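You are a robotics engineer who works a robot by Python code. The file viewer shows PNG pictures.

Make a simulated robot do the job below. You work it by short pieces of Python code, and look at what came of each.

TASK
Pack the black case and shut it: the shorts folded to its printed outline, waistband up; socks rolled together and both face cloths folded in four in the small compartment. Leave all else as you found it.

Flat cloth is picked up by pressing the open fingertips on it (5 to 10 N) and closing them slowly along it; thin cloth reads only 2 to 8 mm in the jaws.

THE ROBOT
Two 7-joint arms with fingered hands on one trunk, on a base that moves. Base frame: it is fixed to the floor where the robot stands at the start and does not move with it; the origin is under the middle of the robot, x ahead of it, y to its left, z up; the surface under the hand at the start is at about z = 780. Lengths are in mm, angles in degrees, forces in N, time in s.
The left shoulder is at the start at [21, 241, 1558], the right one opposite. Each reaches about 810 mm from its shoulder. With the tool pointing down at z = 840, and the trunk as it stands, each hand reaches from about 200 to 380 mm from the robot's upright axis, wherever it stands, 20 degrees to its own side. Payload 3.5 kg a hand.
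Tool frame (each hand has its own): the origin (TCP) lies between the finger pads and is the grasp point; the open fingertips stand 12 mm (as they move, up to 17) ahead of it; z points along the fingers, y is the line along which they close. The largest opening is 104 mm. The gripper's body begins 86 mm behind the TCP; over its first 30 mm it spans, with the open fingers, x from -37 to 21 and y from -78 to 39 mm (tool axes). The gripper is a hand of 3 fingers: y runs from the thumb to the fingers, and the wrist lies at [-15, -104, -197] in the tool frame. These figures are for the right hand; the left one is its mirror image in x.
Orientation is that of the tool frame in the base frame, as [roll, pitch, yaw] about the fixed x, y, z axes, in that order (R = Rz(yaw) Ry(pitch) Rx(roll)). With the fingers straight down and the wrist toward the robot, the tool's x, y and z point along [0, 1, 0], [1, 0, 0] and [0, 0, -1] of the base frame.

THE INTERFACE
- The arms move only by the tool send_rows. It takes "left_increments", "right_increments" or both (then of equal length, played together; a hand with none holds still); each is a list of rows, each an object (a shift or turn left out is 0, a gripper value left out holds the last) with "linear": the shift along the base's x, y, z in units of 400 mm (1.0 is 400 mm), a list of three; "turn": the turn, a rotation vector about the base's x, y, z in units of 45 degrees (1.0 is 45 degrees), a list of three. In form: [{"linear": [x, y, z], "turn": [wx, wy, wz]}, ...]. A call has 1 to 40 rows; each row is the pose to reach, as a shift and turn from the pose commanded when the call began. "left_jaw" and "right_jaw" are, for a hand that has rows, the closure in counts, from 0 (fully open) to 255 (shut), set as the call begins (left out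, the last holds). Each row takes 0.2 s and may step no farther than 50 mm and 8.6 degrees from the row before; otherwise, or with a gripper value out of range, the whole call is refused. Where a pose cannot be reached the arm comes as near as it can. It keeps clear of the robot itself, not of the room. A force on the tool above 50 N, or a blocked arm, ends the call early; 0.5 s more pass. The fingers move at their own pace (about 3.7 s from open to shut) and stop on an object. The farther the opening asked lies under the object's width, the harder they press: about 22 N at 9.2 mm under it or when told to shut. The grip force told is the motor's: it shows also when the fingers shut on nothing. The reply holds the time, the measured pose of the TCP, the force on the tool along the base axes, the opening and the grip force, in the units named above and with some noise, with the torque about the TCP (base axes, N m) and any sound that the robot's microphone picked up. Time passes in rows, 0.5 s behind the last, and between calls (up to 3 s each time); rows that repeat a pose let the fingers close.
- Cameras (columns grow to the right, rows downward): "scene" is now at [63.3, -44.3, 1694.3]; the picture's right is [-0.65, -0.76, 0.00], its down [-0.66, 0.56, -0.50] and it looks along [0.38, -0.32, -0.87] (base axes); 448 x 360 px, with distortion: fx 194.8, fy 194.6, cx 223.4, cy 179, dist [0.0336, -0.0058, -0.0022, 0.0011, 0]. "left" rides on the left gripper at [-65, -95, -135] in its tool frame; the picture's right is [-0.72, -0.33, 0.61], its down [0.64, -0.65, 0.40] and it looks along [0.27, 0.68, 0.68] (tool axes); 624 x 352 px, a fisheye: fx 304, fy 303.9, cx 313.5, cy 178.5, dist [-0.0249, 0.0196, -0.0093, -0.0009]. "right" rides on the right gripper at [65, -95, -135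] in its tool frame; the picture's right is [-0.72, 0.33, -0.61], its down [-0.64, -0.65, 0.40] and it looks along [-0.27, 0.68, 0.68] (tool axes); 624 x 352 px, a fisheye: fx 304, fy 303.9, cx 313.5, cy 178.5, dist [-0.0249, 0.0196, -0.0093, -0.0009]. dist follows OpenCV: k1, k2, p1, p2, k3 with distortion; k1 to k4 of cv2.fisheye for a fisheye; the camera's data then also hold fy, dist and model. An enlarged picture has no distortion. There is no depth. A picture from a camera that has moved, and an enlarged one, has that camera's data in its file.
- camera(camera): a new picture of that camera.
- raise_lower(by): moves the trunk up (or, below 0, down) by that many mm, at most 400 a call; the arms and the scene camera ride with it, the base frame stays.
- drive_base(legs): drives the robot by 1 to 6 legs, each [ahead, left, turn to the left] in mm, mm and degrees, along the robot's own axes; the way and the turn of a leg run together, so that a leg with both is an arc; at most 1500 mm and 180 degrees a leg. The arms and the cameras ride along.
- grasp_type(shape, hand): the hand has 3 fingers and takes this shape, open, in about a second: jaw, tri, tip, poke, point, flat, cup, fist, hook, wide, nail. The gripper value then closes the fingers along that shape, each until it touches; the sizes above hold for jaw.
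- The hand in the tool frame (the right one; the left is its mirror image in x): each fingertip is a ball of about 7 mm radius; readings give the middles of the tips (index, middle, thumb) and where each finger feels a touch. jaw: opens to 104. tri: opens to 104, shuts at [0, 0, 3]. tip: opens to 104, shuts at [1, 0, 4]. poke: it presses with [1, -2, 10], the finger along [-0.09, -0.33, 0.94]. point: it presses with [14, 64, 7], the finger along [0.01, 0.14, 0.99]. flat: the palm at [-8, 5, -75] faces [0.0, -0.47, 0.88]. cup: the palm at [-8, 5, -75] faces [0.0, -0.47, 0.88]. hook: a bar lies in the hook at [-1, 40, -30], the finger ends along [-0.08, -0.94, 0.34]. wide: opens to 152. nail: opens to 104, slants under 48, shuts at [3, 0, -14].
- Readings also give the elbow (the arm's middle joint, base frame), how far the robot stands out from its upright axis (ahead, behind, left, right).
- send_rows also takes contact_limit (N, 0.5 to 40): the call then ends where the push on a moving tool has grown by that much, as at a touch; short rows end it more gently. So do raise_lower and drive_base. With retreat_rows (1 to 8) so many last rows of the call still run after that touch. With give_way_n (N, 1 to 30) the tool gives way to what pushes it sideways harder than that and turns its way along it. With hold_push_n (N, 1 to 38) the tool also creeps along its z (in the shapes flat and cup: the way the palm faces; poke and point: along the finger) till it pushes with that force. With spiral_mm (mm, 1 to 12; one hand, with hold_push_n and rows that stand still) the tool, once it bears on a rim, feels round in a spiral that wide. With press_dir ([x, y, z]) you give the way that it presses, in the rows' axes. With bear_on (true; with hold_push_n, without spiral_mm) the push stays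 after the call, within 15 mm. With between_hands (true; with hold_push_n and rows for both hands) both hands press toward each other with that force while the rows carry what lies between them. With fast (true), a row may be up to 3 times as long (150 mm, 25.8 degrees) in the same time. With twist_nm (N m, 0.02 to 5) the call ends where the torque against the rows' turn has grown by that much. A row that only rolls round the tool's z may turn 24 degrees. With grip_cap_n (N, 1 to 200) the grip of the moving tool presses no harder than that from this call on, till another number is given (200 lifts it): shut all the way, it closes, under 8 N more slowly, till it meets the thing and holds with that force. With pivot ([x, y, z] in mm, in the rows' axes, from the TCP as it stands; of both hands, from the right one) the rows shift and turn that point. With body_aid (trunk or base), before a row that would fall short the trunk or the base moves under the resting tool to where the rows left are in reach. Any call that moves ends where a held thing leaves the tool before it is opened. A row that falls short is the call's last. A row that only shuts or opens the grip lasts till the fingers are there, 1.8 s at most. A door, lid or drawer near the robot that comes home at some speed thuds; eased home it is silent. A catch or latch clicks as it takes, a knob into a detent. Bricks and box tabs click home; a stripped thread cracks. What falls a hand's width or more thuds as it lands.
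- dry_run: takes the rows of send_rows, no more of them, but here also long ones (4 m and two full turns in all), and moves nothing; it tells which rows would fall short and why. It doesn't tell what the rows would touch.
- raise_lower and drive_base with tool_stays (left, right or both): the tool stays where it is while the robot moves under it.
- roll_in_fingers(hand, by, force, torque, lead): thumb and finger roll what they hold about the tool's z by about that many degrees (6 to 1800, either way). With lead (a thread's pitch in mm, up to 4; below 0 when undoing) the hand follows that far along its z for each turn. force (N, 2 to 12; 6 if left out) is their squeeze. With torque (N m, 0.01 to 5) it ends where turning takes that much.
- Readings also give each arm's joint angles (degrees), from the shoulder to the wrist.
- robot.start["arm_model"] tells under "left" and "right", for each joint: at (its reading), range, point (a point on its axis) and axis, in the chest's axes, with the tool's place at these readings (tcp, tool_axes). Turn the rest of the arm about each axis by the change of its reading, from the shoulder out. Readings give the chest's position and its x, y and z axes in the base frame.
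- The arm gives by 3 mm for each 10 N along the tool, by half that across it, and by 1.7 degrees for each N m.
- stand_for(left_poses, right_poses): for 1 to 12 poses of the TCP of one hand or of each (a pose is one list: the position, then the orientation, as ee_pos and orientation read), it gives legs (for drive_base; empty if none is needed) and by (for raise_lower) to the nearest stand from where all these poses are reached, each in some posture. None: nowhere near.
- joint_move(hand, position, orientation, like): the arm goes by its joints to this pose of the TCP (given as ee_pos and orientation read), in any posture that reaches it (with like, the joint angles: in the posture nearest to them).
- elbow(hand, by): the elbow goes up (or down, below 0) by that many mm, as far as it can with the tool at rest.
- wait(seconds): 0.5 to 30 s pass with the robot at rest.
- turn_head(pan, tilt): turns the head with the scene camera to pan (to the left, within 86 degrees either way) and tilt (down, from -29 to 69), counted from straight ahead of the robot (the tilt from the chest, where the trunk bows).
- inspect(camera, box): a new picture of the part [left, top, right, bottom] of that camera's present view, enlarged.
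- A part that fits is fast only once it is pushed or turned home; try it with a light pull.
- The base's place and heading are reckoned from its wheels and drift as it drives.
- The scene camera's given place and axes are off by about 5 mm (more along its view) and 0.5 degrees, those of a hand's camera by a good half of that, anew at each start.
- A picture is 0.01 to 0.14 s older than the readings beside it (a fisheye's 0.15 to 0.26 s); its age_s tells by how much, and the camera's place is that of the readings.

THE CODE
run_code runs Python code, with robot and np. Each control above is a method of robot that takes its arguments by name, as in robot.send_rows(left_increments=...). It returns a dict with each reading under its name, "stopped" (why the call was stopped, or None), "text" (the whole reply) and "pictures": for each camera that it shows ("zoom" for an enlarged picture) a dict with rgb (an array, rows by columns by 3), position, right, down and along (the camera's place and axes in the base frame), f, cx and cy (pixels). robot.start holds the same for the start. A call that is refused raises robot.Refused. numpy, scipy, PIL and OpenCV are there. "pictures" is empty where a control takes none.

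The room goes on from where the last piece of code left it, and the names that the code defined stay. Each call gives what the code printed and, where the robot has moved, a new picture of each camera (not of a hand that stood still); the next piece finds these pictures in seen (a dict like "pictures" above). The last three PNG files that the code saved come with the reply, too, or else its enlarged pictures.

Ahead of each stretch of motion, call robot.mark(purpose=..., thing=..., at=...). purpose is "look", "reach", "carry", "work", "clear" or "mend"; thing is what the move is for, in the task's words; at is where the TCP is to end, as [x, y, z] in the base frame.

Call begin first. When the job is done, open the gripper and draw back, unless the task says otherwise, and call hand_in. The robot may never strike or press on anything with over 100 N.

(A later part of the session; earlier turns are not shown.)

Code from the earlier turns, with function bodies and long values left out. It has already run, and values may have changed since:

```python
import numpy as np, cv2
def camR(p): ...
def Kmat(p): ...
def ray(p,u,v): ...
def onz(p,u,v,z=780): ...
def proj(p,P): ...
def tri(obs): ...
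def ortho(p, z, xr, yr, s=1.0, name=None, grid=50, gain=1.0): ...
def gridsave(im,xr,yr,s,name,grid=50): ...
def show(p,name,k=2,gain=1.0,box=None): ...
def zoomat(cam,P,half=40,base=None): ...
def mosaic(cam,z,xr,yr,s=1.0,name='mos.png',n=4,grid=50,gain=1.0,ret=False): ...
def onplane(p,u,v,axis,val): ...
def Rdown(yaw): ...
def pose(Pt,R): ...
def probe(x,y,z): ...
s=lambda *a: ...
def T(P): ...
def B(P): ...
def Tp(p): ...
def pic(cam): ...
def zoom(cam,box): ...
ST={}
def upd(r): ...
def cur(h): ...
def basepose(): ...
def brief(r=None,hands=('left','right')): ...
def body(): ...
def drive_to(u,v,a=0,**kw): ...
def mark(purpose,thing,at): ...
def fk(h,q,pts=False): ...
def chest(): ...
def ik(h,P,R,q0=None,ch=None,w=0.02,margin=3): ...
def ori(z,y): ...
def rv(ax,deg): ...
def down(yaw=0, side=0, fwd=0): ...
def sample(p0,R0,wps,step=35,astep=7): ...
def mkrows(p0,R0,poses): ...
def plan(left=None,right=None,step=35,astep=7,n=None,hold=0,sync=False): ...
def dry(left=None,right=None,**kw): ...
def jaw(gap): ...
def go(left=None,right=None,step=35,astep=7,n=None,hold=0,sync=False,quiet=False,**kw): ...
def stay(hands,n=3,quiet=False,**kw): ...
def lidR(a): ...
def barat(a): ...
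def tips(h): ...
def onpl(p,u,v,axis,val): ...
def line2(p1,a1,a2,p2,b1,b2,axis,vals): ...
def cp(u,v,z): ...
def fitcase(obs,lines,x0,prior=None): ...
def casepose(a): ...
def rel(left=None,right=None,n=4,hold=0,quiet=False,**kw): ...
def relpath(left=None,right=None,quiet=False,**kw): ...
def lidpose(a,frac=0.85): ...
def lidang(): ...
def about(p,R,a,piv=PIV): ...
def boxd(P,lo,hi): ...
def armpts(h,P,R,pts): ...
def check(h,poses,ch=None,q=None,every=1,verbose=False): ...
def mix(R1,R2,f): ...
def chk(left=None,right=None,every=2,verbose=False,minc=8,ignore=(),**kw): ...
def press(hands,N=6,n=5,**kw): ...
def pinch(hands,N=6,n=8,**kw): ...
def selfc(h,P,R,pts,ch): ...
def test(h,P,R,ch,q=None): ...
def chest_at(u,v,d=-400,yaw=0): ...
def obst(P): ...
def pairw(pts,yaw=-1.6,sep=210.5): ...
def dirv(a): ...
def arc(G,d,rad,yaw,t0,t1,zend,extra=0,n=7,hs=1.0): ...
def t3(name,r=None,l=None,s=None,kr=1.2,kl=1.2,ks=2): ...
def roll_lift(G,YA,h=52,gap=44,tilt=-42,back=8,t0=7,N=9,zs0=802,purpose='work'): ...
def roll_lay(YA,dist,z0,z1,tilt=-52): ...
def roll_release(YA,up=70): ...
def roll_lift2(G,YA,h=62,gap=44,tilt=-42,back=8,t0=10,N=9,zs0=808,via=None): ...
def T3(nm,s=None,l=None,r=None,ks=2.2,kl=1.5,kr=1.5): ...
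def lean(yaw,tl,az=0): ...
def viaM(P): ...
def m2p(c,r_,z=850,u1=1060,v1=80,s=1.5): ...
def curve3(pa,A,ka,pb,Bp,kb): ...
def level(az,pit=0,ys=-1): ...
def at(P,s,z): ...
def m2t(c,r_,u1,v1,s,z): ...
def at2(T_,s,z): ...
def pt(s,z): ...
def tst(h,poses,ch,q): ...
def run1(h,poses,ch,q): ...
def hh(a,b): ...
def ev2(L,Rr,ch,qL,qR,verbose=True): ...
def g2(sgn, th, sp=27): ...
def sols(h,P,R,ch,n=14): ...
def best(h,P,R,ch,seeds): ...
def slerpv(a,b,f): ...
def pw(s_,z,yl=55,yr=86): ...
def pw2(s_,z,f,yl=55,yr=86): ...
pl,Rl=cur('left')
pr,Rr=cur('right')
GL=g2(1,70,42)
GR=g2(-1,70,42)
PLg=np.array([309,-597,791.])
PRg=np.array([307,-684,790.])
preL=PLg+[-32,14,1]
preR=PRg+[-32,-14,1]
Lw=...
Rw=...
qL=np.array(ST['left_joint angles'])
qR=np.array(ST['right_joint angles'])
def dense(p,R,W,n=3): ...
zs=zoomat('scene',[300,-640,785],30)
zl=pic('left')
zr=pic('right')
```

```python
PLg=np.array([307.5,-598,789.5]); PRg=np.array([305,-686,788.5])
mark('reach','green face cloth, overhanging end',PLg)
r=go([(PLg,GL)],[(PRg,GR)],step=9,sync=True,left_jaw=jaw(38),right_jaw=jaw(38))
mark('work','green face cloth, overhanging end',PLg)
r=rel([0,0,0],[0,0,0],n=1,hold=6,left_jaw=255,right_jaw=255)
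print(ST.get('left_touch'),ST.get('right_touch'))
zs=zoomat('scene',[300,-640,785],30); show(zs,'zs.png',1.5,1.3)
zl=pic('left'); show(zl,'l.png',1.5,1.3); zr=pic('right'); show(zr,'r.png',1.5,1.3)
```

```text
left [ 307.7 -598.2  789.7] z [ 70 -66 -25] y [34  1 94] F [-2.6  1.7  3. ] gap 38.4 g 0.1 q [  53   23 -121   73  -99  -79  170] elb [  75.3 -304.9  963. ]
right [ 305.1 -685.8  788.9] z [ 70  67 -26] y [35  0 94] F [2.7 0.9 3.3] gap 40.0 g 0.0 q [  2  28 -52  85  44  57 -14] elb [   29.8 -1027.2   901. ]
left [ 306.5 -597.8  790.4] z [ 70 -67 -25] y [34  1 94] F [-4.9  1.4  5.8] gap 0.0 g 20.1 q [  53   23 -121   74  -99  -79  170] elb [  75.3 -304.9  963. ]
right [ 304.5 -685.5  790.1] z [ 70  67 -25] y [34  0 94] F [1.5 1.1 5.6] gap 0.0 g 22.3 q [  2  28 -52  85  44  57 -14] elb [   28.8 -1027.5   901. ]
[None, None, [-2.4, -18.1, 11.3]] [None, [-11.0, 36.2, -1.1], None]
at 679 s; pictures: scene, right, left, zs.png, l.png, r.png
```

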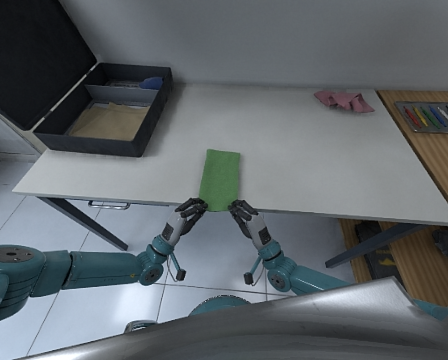

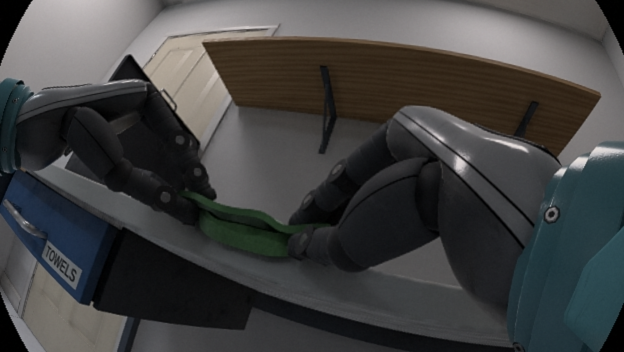

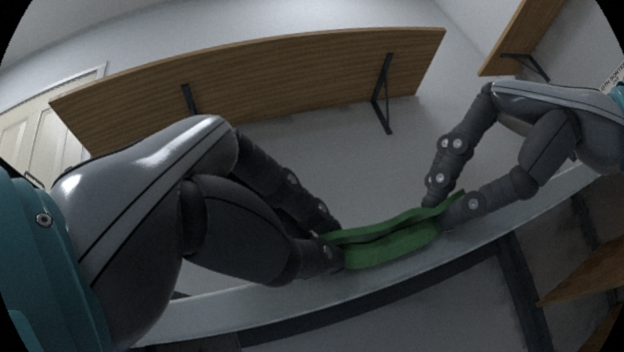

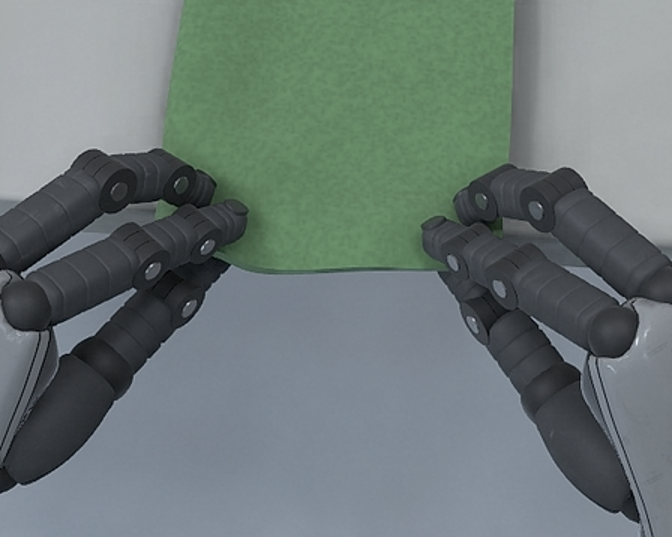

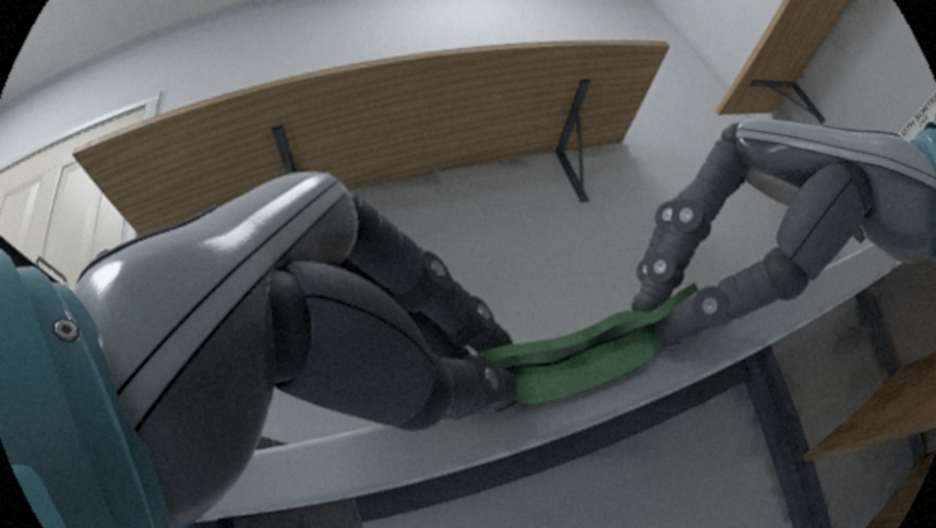

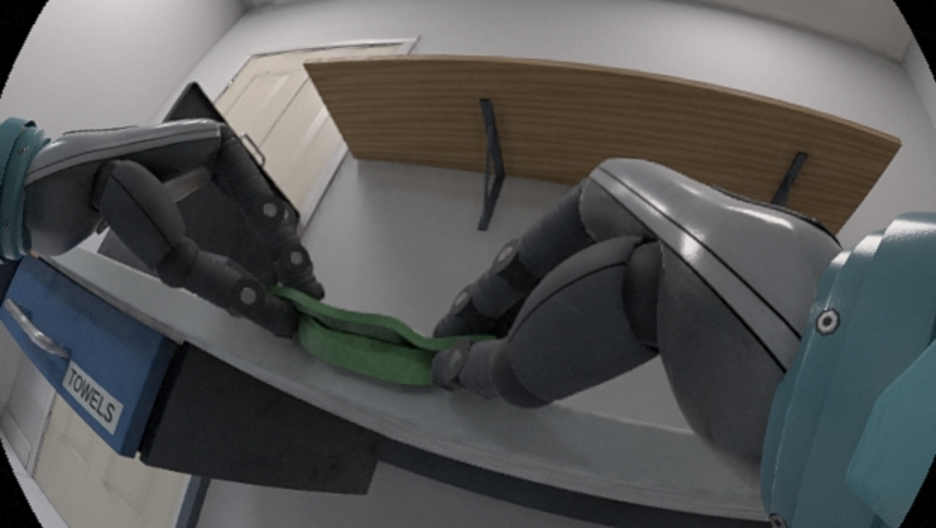

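```python
pl,Rl=cur('left'); pr,Rr=cur('right')
z1=zoomat('left',pr,52); show(z1,'z1.png',1.4,1.8)
z2=zoomat('right',pl,52); show(z2,'z2.png',1.4,1.8)
print(tips('left'),tips('right'))
```

```text
[[ 308.3 -606.6  796.5]
 [ 320.2 -593.6  793.7]
 [ 305.9 -600.5  780.5]] [[ 306.1 -678.7  793.2]
 [ 317.8 -690.2  793.3]
 [ 304.4 -683.4  780.2]]
at 679 s; pictures: z1.png, z2.png
```

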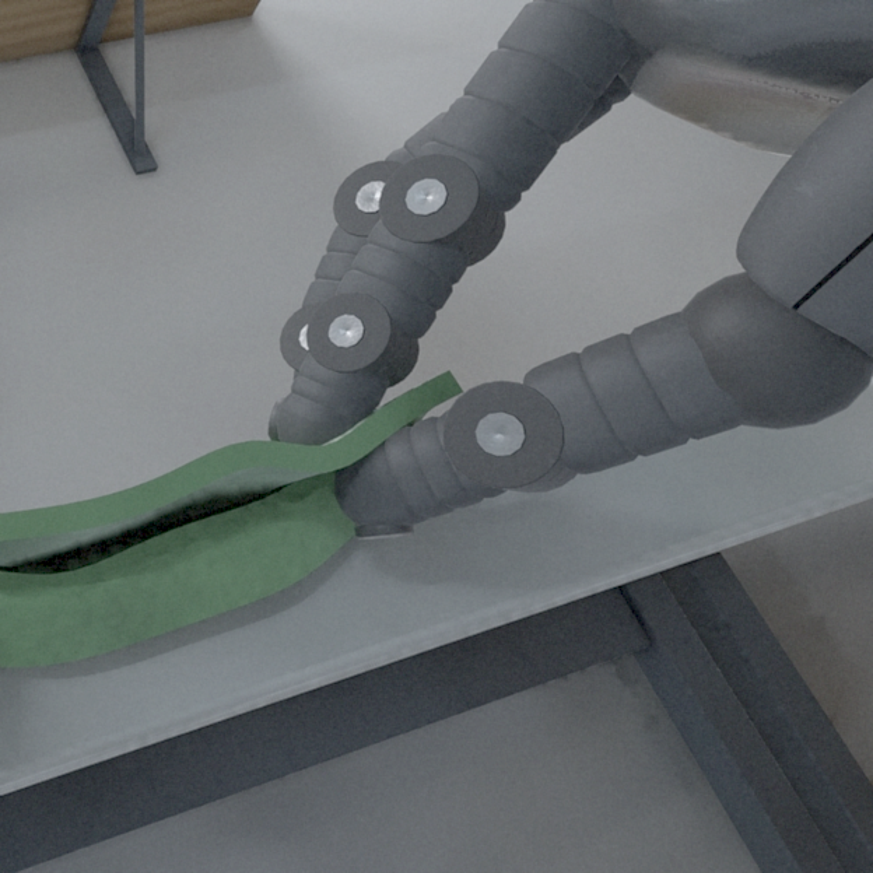

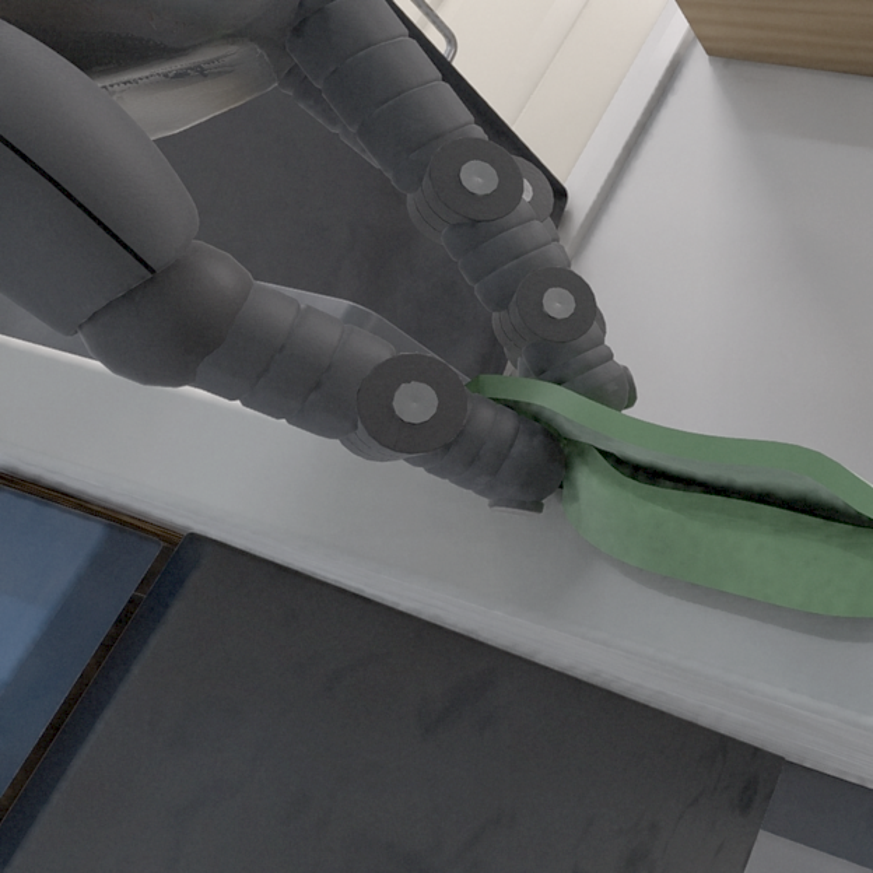

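```python
mark('work','green face cloth, second fold',pl+[2,0,22])
r=rel([1,0,22],[1,0,22],n=4,hold=1)
pl,Rl=cur('left'); pr,Rr=cur('right')
z1=zoomat('left',pr,60); show(z1,'z1.png',1.4,1.8)
z2=zoomat('right',pl,60); show(z2,'z2.png',1.4,1.8)
```

```text
left [ 308.4 -597.7  810.9] z [ 70 -66 -25] y [34  1 94] F [-2.5  1.1  2.4] gap 0.0 g 19.8 q [  55   26 -121   80  -98  -77  167] elb [  77.2 -290.2  975. ]
right [ 306.3 -685.7  810.3] z [ 69  67 -26] y [35  0 94] F [3.6 0.9 1.9] gap 0.0 g 21.9 q [  1  29 -50  92  45  54 -16] elb [   24.9 -1037.5   905. ]
at 680 s; pictures: scene, right, left, z1.png, z2.png
```

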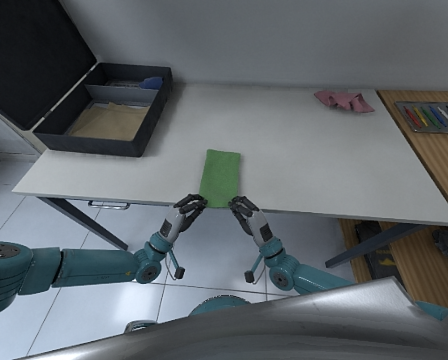

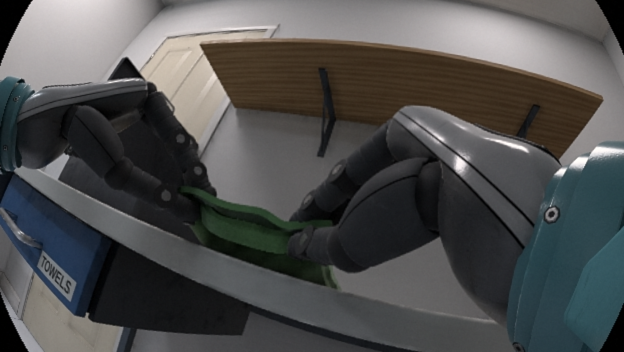

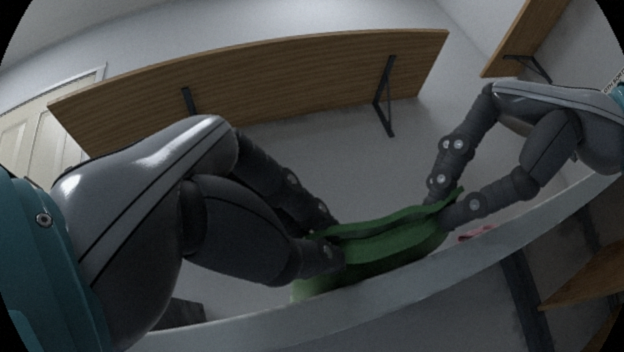

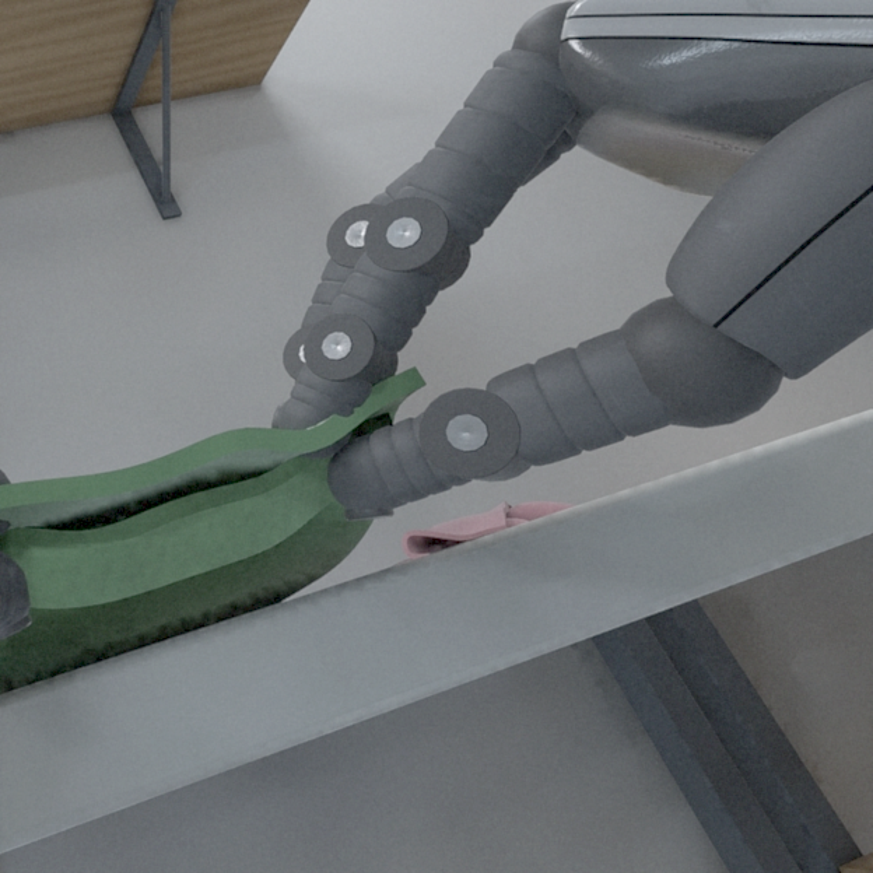

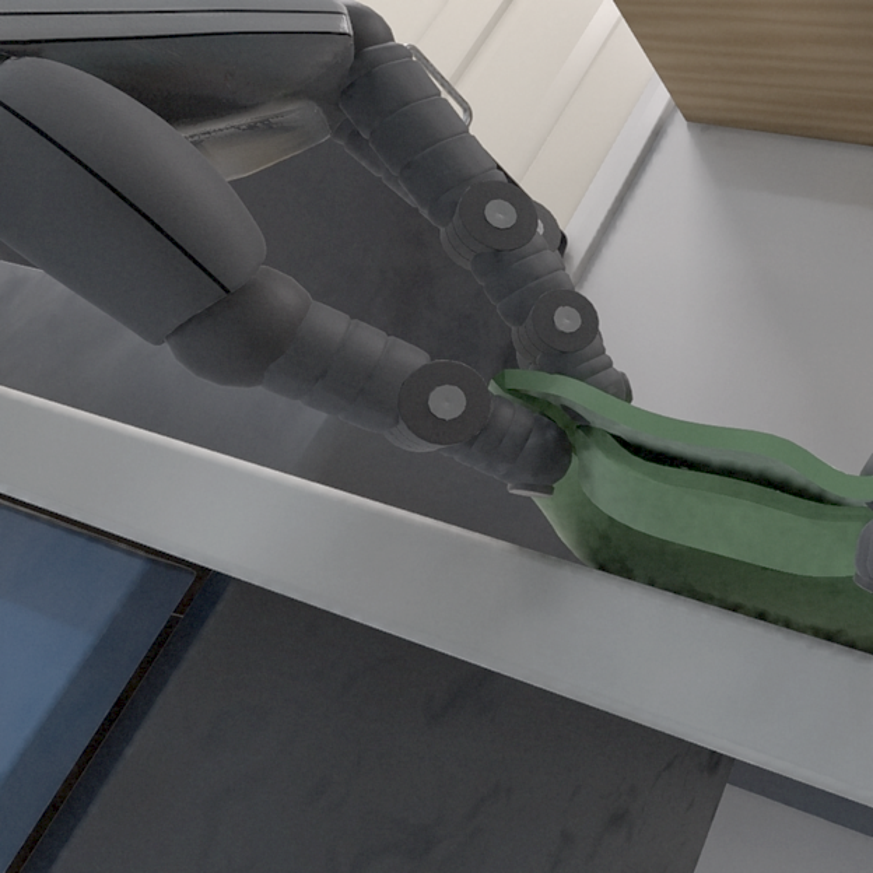

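```python
arc2=[(326,846,52,0),(365,880,32,0),(415,890,14,-1),(458,872,2,-2),(484,842,-6,-3)]
Lw=[(np.array([u+1,-598+dv,z]),g2(1,th,42)) for u,z,th,dv in arc2]
Rw=[(np.array([u-1,-686+dv,z]),g2(-1,th,42)) for u,z,th,dv in arc2]
qL=np.array(ST['left_joint angles']); qR=np.array(ST['right_joint angles'])
a,b=ev2(Lw+[(np.array([501,-602,811]),g2(1,-8,42))],Rw+[(np.array([499,-690,811]),g2(-1,-8,42))],chest(),qL,qR)
ok=chk(Lw+[(np.array([501,-602,811]),g2(1,-8,42))],Rw+[(np.array([499,-690,811]),g2(-1,-8,42))],step=15,astep=5,sync=True,minc=2)
```

```text
0 L e0/0 [  66   34 -120  101  -79  -59  162] (106, 'fore') R e0/0 [ -8  29 -36 113  71  26 -34] (22, 'fore') (116, 'knuckle', 'knuckle')
1 L e0/0 [  83   34 -121  110  -48  -44  159] (135, 'fore') R e0/0 [-11  -6  -4 126  31 -34  -2] (-10, 'fore') (116, 'knuckle', 'knuckle')
2 L e0/0 [  98   27 -126  101  -23  -26  165] (172, 'fore') R e0/0 [  7 -10   2 122  21 -64  15] (-23, 'fore') (116, 'knuckle', 'knuckle')
3 L e0/0 [ 100   17 -129   83  -11   -7  169] (172, 'fore') R e0/0 [ 20  -8   6 109  21 -73  21] (-12, 'fore') (116, 'knuckle', 'knuckle')
4 L e0/0 [  97    9 -132   64   -3    7  169] (154, 'fore') R e0/0 [ 27  -6   8  96  22 -75  23] (9, 'fore') (116, 'knuckle', 'knuckle')
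5 L e0/0 [  90    4 -132   49   -3   16  168] (142, 'fore') R e0/0 [ 30  -5   9  87  24 -70  20] (21, 'fore') (116, 'knuckle', 'knuckle')
left ikerr 0 {'table': (48, 'knuckle', 19)} q [  90    4 -132   49   -3   16  169]
right ikerr 12 {'table': (48, 'knuckle', 19)} q [ 102   30 -143   87  160   14   14]
dry 20 rows: every row is in reach
at 680 s; pictures: scene
```

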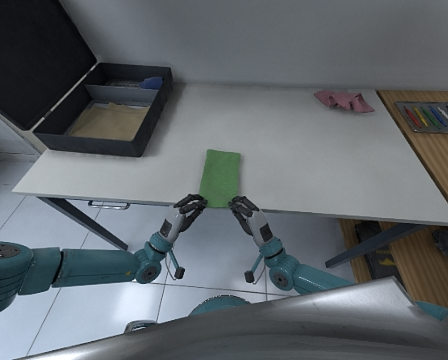

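```python
mark('work','green face cloth, second fold',Lw[-1][0])
r=go(Lw,Rw,step=14,astep=4.5,sync=True)
zl=pic('left'); show(zl,'l.png',1.5,1.2); zr=pic('right'); show(zr,'r.png',1.5,1.2)
mosaic('scene',790,(300,620),(-800,-480),2.6,'mos.png',gain=1.3)
```

```text
left [ 484.9 -601.4  842.4] z [ -8 -67 -74] y [ 99   0 -11] F [-0.2 -0.   0.9] gap 0.0 g 19.9 q [  99    7 -137   64   18    8  152] elb [ 200.2 -354.9 1161. ]
right [ 482.2 -689.4  842.2] z [ -7  67 -74] y [100   0 -10] F [ 0.8 -0.5  1.4] gap 0.0 g 21.9 q [ 109   31 -147   97  165   21   12] elb [ 305.9 -988.1 1205. ]
at 686 s; pictures: scene, right, left, l.png, r.png, mos.png
```

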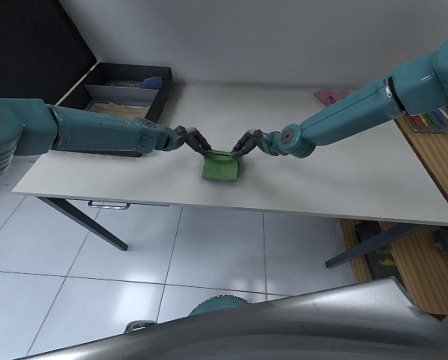

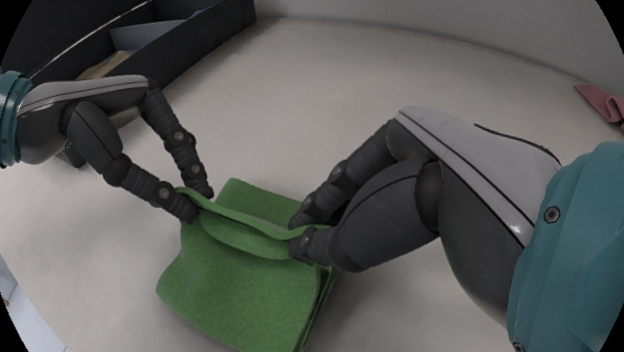

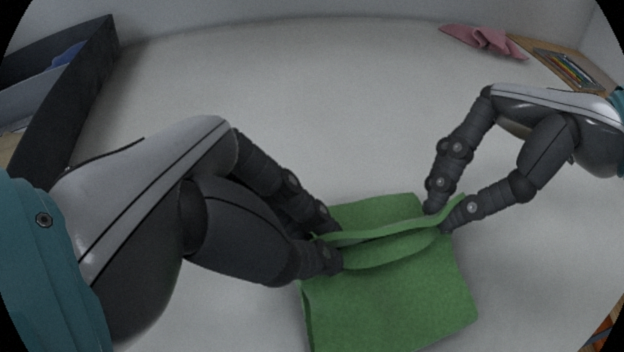

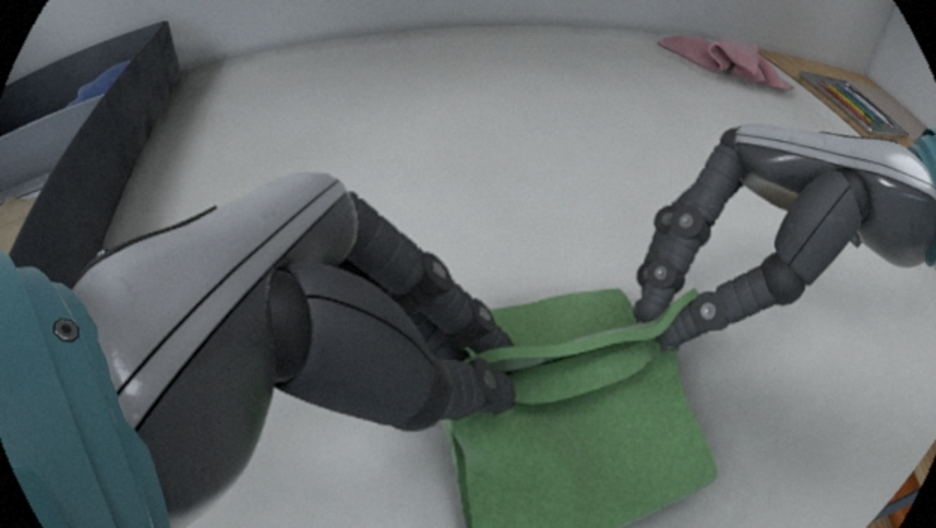

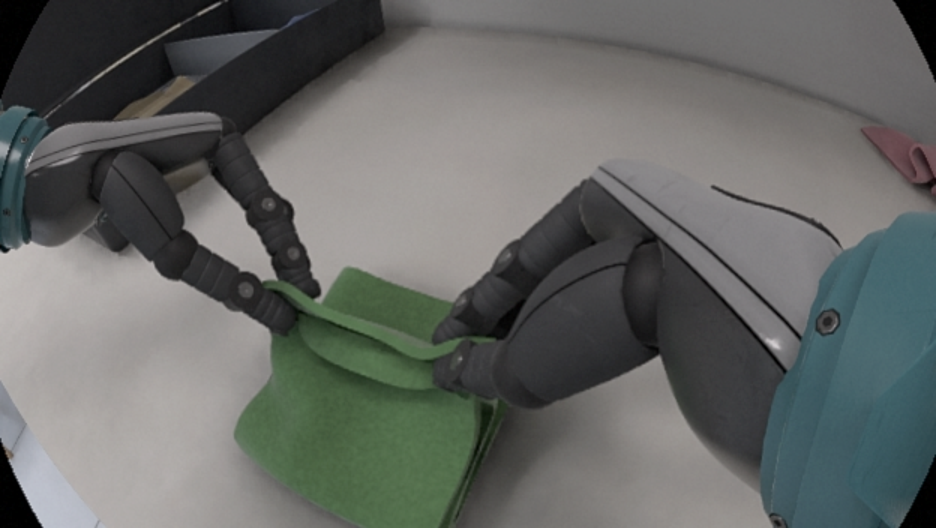

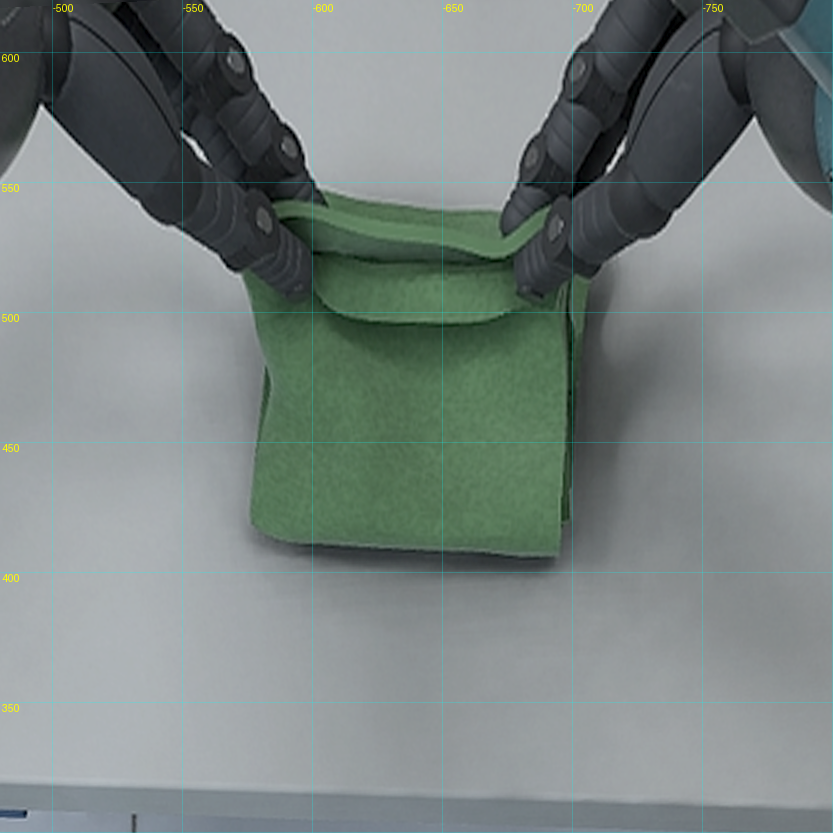

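```python
Lw=[(np.array([499,-601,826.]),g2(1,-10,42)),(np.array([506,-601,814.]),g2(1,-14,42))]
Rw=[(np.array([495,-690,824.]),g2(-1,-10,42)),(np.array([502,-690,811.]),g2(-1,-14,42))]
print(dry(Lw,Rw,step=8,astep=3,sync=True))
mark('work','green face cloth, second fold',Lw[-1][0])
r=go(Lw,Rw,step=8,astep=3,sync=True)
zl=pic('left'); show(zl,'l.png',1.5,1.2); zr=pic('right'); show(zr,'r.png',1.5,1.2)
mosaic('scene',795,(300,620),(-800,-480),2.6,'mos.png',gain=1.3)
```

```text
dry 5 rows: every row is in reach
True
left [ 506.6 -601.6  814.6] z [-17 -67 -72] y [ 97   0 -24] F [-0.  -0.8  3.8] gap 0.0 g 19.7 q [  92   -4 -148   38   18   27  167] elb [ 205.6 -411.  1121. ]
right [ 501.9 -690.   811.9] z [-19  67 -72] y [ 97   0 -25] F [ 1.5 -1.1  3.4] gap 0.0 g 22.4 q [ 103   29 -143   82  165    5   15] elb [ 310.1 -974.8 1177. ]
at 687 s; pictures: scene, right, left, l.png, r.png, mos.png
```

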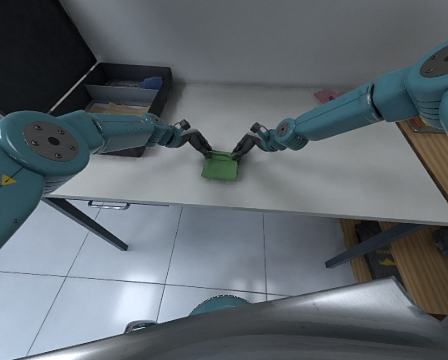

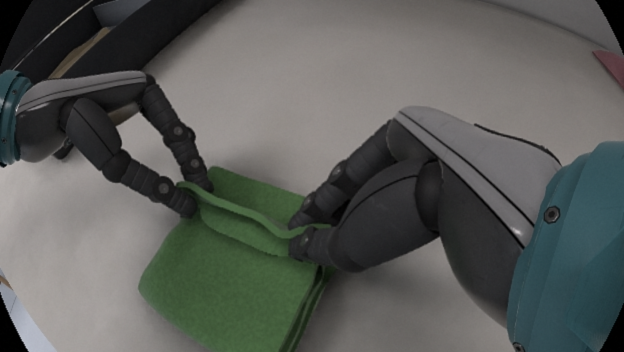

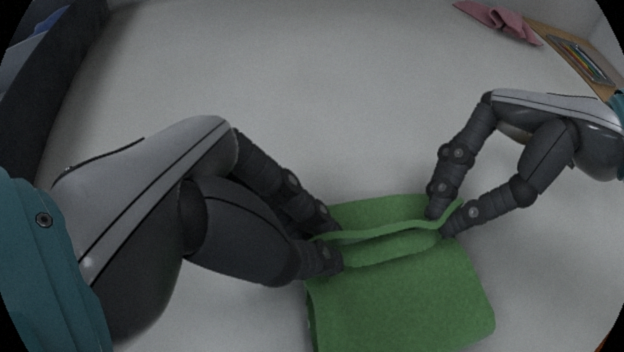

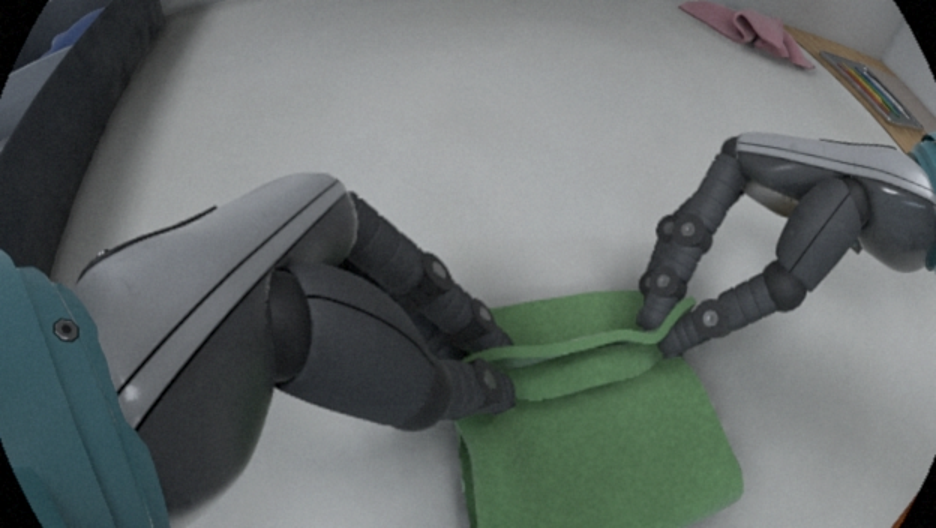

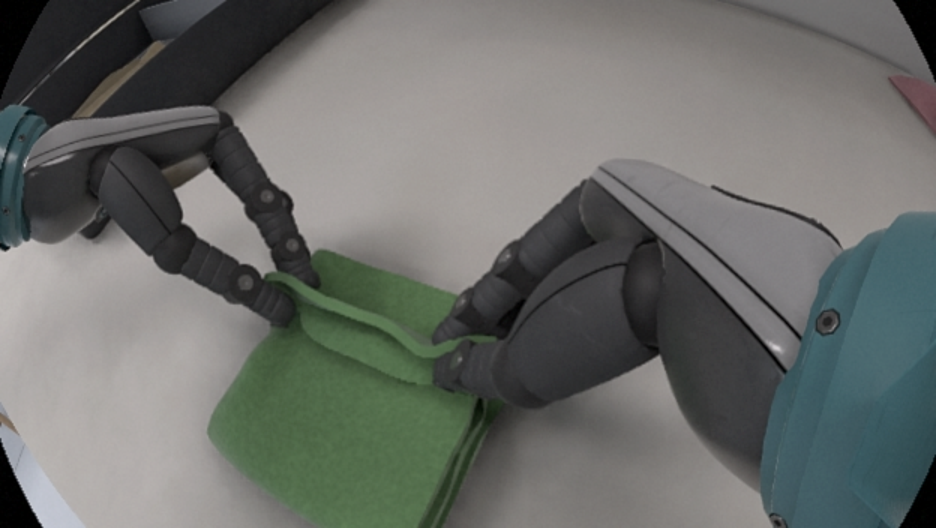

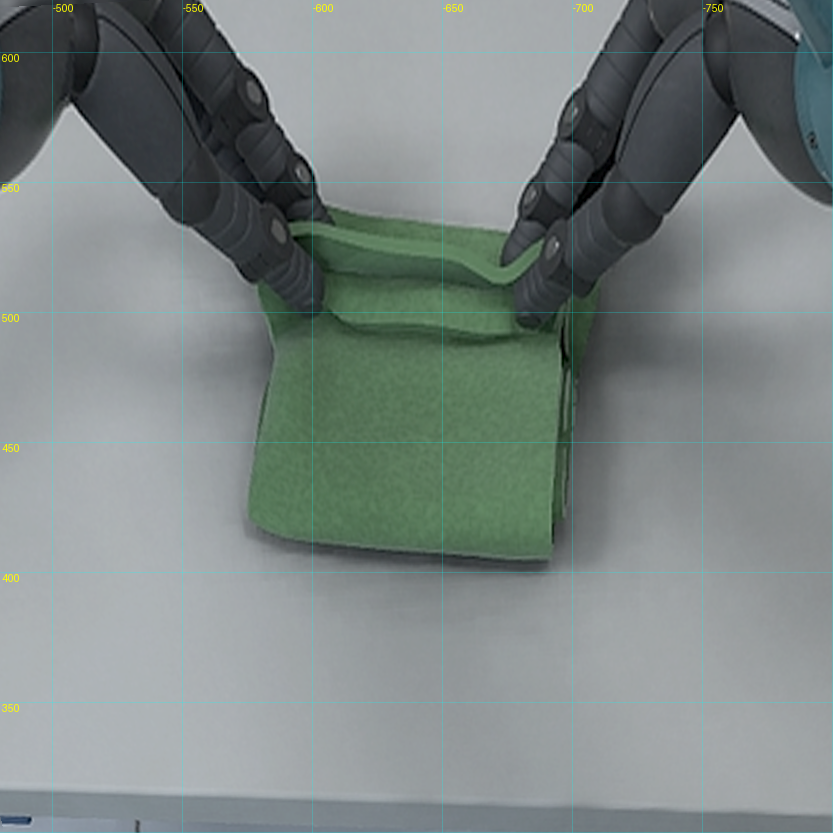

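```python
pl,Rl=cur('left'); pr,Rr=cur('right')
Lw=[(pl+[4,0,7],Rl),(pl+[13,0,5],Rl)]; Rw=[(pr+[4,-1,7],Rr),(pr+[13,-2,4],Rr)]
mark('work','green face cloth, second fold',Lw[-1][0])
r=go(Lw,Rw,step=5,sync=True,quiet=True)
mosaic('scene',795,(350,600),(-770,-520),2.6,'mos0.png',gain=1.3)
pl,Rl=cur('left'); pr,Rr=cur('right')
mark('clear','green face cloth',pl+[0,50,45])
r=rel([0,0,0],[0,0,0],n=1,hold=3,left_jaw=jaw(22),right_jaw=jaw(22),quiet=True)
r=go([(pl+[2,20,12],Rl),(pl+[-5,55,45],g2(1,-5,42))],[(pr+[2,-20,12],Rr),(pr+[-5,-55,45],g2(-1,-5,42))],step=10,sync=True)
zl=pic('left'); show(zl,'l.png',1.5,1.2)
mosaic('scene',795,(350,600),(-770,-520),2.6,'mos.png',gain=1.3)
```

```text
left [ 514.  -546.4  863.8] z [ -7 -67 -74] y [100   0  -9] F [-0.3  0.2  1.2] gap 23.9 g 0.0 q [  98   11 -134   55    6   18  160] elb [ 194.1 -336.8 1157. ]
right [ 510.7 -746.   860.5] z [ -6  67 -74] y [100   0  -8] F [ 0.5 -1.   0.3] gap 23.6 g 0.1 q [ 112   40 -147   94  152   12   18] elb [  289.8 -1030.6  1210. ]
at 692 s; pictures: scene, right, left, mos0.png, l.png, mos.png
```

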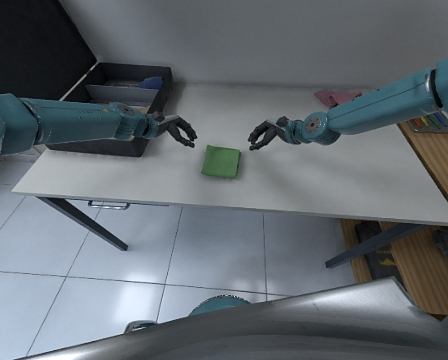

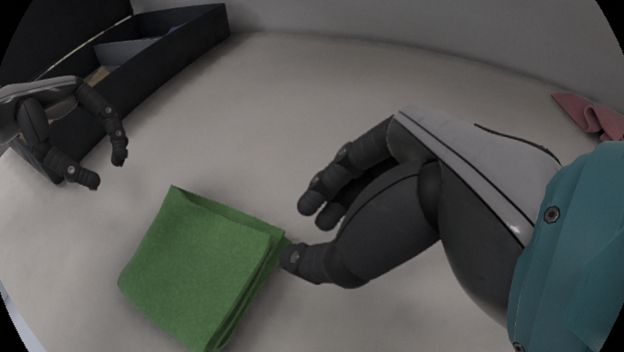

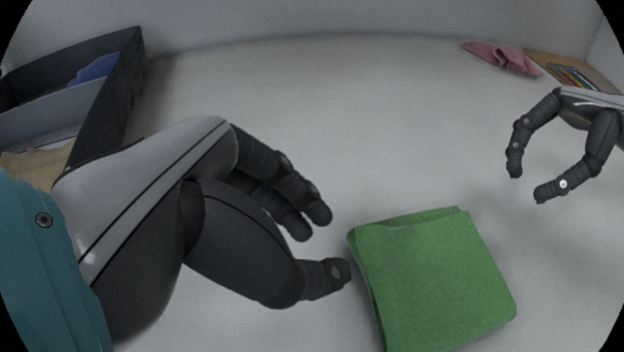

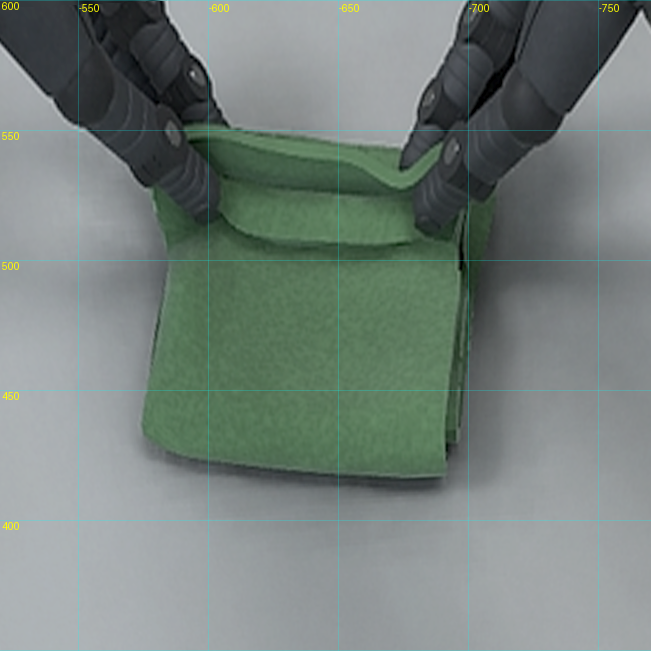

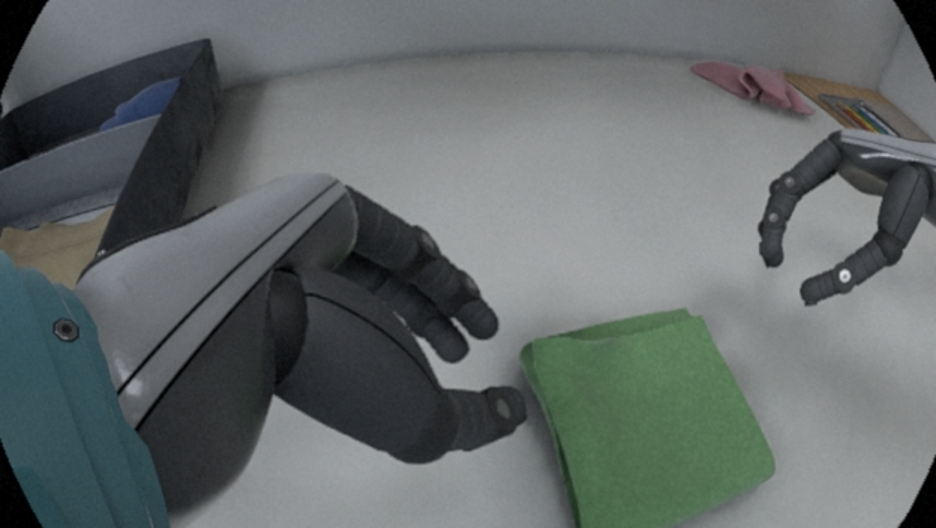

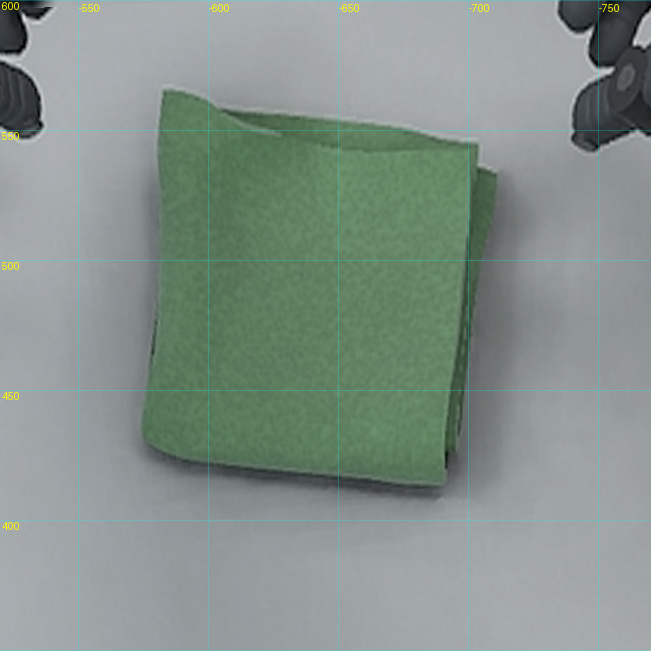

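```python
zr=pic('right'); zs=pic('scene')
for nm,l,r_ in (('far-left top',(527,345),(258,279)),('far-right top',(690,310),(428,346)),('near-left',None,(177,425)),('near-right',(773,468),None)):
    if l and r_: T3(nm,l=l,r=r_)
    elif l: print(nm,onz(zl,l[0]/1.5,l[1]/1.5,795))
    else: print(nm,onz(zr,r_[0]/1.5,r_[1]/1.5,797))
ch=chest()
for v in (-560,-500,-450):
  for th,sp in ((80,0),(80,12),(70,10)):
    S=sols('left',(302,v,792),g2(1,th,sp),ch,n=10)
    print(v,th,sp,[(round(s_[0]),list(s_[1]),s_[2]) for s_ in S[:2]])
for v in (-560,-500,-450):
    S=sols('right',(352,v,800),down(10),ch,n=8); print('R',v,[(round(s_[0]),list(s_[1]),s_[2]) for s_ in S[:2]])
```

```text
far-left top [ 547.8 -588.3  808. ] [3.6, 3.6]
far-right top [ 542.5 -711.8  796.3] [4.1, 4.1]
near-left [ 442.2 -587.9  797. ]
near-right [ 418.3 -699.2  795. ]
-560 80 0 [(13, [np.int64(37), np.int64(17), np.int64(-107), np.int64(73), np.int64(-91), np.int64(-96), np.int64(129)], 26), (4, [np.int64(23), np.int64(18), np.int64(-84), np.int64(73), np.int64(-109), np.int64(-82), np.int64(132)], 9)]
-560 80 12 [(22, [np.int64(34), np.int64(23), np.int64(-99), np.int64(74), np.int64(-103), np.int64(-85), np.int64(141)], 43), (19, [np.int64(29), np.int64(23), np.int64(-91), np.int64(74), np.int64(70), np.int64(80), np.int64(-37)], 38)]
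-560 70 10 [(16, [np.int64(33), np.int64(28), np.int64(-96), np.int64(87), np.int64(-95), np.int64(-76), np.int64(132)], 31), (12, [np.int64(22), np.int64(27), np.int64(-79), np.int64(87), np.int64(-106), np.int64(-65), np.int64(134)], 24)]
-500 80 0 [(22, [np.int64(26), np.int64(27), np.int64(-86), np.int64(77), np.int64(74), np.int64(84), np.int64(-44)], 45), (22, [np.int64(26), np.int64(27), np.int64(-86), np.int64(77), np.int64(-106), np.int64(-84), np.int64(136)], 44)]
-500 80 12 [(29, [np.int64(12), np.int64(26), np.int64(-58), np.int64(76), np.int64(45), np.int64(65), np.int64(-21)], 58), (24, [np.int64(6), np.int64(22), np.int64(-47), np.int64(76), np.int64(34), np.int64(61), np.int64(-15)], 49)]
-500 70 10 [(31, [np.int64(43), np.int64(34), np.int64(-109), np.int64(89), np.int64(-88), np.int64(-84), np.int64(138)], 64), (30, [np.int64(36), np.int64(36), np.int64(-97), np.int64(89), np.int64(85), np.int64(76), np.int64(-41)], 61)]
-450 80 0 [(35, [np.int64(16), np.int64(30), np.int64(-67), np.int64(77), np.int64(62), np.int64(75), np.int64(-35)], 70), (34, [np.int64(13), np.int64(29), np.int64(-62), np.int64(77), np.int64(58), np.int64(72), np.int64(-33)], 67)]
-450 80 12 [(47, [np.int64(13), np.int64(32), np.int64(-58), np.int64(75), np.int64(47), np.int64(68), np.int64(-16)], 96), (46, [np.int64(14), np.int64(32), np.int64(-60), np.int64(75), np.int64(49), np.int64(69), np.int64(-17)], 97)]
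-450 70 10 [(45, [np.int64(21), np.int64(41), np.int64(-74), np.int64(88), np.int64(70), np.int64(64), np.int64(-32)], 90), (44, [np.int64(19), np.int64(40), np.int64(-71), np.int64(88), np.int64(68), np.int64(63), np.int64(-31)], 89)]
R -560 [(30, [np.int64(74), np.int64(9), np.int64(-98), np.int64(95), np.int64(28), np.int64(-85), np.int64(97)], 126), (29, [np.int64(85), np.int64(6), np.int64(-110), np.int64(95), np.int64(36), np.int64(-79), np.int64(107)], 133)]
R -500 [(18, [np.int64(54), np.int64(-5), np.int64(-73), np.int64(81), np.int64(7), np.int64(-89), np.int64(74)], 75), (18, [np.int64(85), np.int64(-5), np.int64(-110), np.int64(81), np.int64(40), np.int64(-76), np.int64(104)], 122)]
R -450 [(9, [np.int64(79), np.int64(-14), np.int64(-104), np.int64(65), np.int64(38), np.int64(-75), np.int64(97)], 104), (6, [np.int64(52), np.int64(-17), np.int64(-66), np.int64(65), np.int64(-2), np.int64(-85), np.int64(69)], 53)]
at 692 s; pictures: none, as the robot has not moved
```

```python
pl,Rl=cur('left'); pr,Rr=cur('right')
GL=g2(1,80,10); RS=down(100)
Lw=[(np.array([470,-520,900.]),mix(Rl,GL,.2)),(np.array([370,-470,895.]),mix(Rl,GL,.5)),(np.array([270,-460,850.]),mix(Rl,GL,.8)),(np.array([235,-490,797.]),GL)]
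Rw=[(np.array([505,-720,880.]),mix(Rr,RS,.3)),(np.array([492,-680,880.]),mix(Rr,RS,.65)),(np.array([483,-636,855.]),mix(Rr,RS,.95)),(np.array([483,-626,822.]),RS)]
qL=np.array(ST['left_joint angles']); qR=np.array(ST['right_joint angles'])
a,b=ev2(dense(pl,Rl,Lw,2),dense(pr,Rr,Rw,2),chest(),qL,qR)
drag=[(np.array([483,-626,822.])+(np.array([359,-519,822.])-[483,-626,822])*f,down(100-85*f)) for f in (.33,.66,1)]
ok=chk(Lw,Rw,step=25,astep=6,sync=True,minc=5)
print(dry(None,Rw+drag,step=40,astep=8))
```

```text
0 L e0/0 [ 101   22 -129   76    0    0  155] (182, 'fore') R e0/0 [ 107   43 -136   89  141    1    8] (234, 'fore') (217, 'knuckle', 'knuckle')
1 L e0/0 [ 102   30 -125   91   -7  -14  151] (196, 'fore') R e0/0 [ 101   44 -122   84  138  -12   -7] (237, 'fore') (209, 'knuckle', 'knuckle')
2 L e0/0 [  95   42 -122  108  -25  -34  149] (182, 'fore') R e0/0 [  96   41 -113   78  138  -24  -25] (230, 'fore') (214, 'knuckle', 'knuckle')
3 L e0/0 [  87   50 -124  118  -44  -51  148] (140, 'fore') R e0/0 [  94   35 -109   71  137  -35  -41] (215, 'fore') (227, 'knuckle', 'knuckle')
4 L e0/0 [  75   50 -127  119  -64  -70  146] (93, 'fore') R e0/0 [  93   28 -106   63  135  -44  -54] (197, 'fore') (236, 'knuckle', 'knuckle')
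5 L e0/0 [  63   47 -130  112  -80  -88  142] (61, 'fore') R e0/0 [  92   20 -106   55  133  -51  -66] (177, 'fore') (254, 'knuckle', 'knuckle')
6 L e0/0 [  54   39 -129  100  -86  -98  139] (44, 'fore') R e0/0 [  89   17 -105   51  133  -52  -70] (170, 'fore') (262, 'knuckle', 'knuckle')
7 L e0/0 [  46   31 -127   85  -91 -107  138] (55, 'fore') R e0/0 [  87   14 -105   46  133  -53  -74] (163, 'fore') (273, 'knuckle', 'knuckle')
left ikerr 0 {} q [  45   31 -126   85  -92 -106  138]
right ikerr 0 {} q [  87   14 -104   46  131  -54  -74]
dry 21 rows: every row is in reach
dry 25 rows: every row is in reach
True
at 692 s; pictures: scene
```

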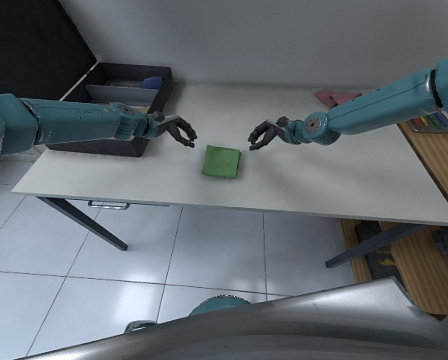

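```python
mark('reach','folded green face cloth',Rw[-1][0])
r=go(Lw,Rw,step=25,astep=6,sync=True,left_jaw=jaw(60),right_jaw=jaw(38))
mark('work','slide folded green face cloth to the edge',[359,-519,800])
r=rel(None,[0,0,-16],n=3,hold=3,hold_push_n=3.5)
print(tips('right'))
zr=pic('right'); show(zr,'r.png',1.5,1.2)
mosaic('scene',795,(350,600),(-770,-520),2.6,'mos.png',gain=1.3)
```

```text
left [ 235.  -490.4  797. ] z [ 97 -18 -18] y [18  0 98] F [-2.5  1.5  3.6] gap 59.2 g 0.0 q [  40   34 -116   86  -98  -99  139] elb [   1.1 -266.2  946. ]
right [ 483.2 -627.1  821.9] z [   0    0 -100] y [-17  98   0] F [-0.  -0.3 -0.3] gap 38.1 g 0.0 q [ 84  15 -97  46 124 -56 -72] elb [ 307.5 -894.5 1102. ]
right [ 483.8 -626.3  805.3] z [   0    0 -100] y [-17  98   0] F [-0.4  0.   3.9] gap 36.9 g 0.1 q [ 82  13 -96  42 124 -56 -75] elb [ 303.4 -885.1 1091. ]
[[ 473.1 -601.1  801. ]
 [ 489.7 -598.8  801.1]
 [ 488.8 -652.4  801.9]]
at 699 s; pictures: scene, right, left, r.png, mos.png
```

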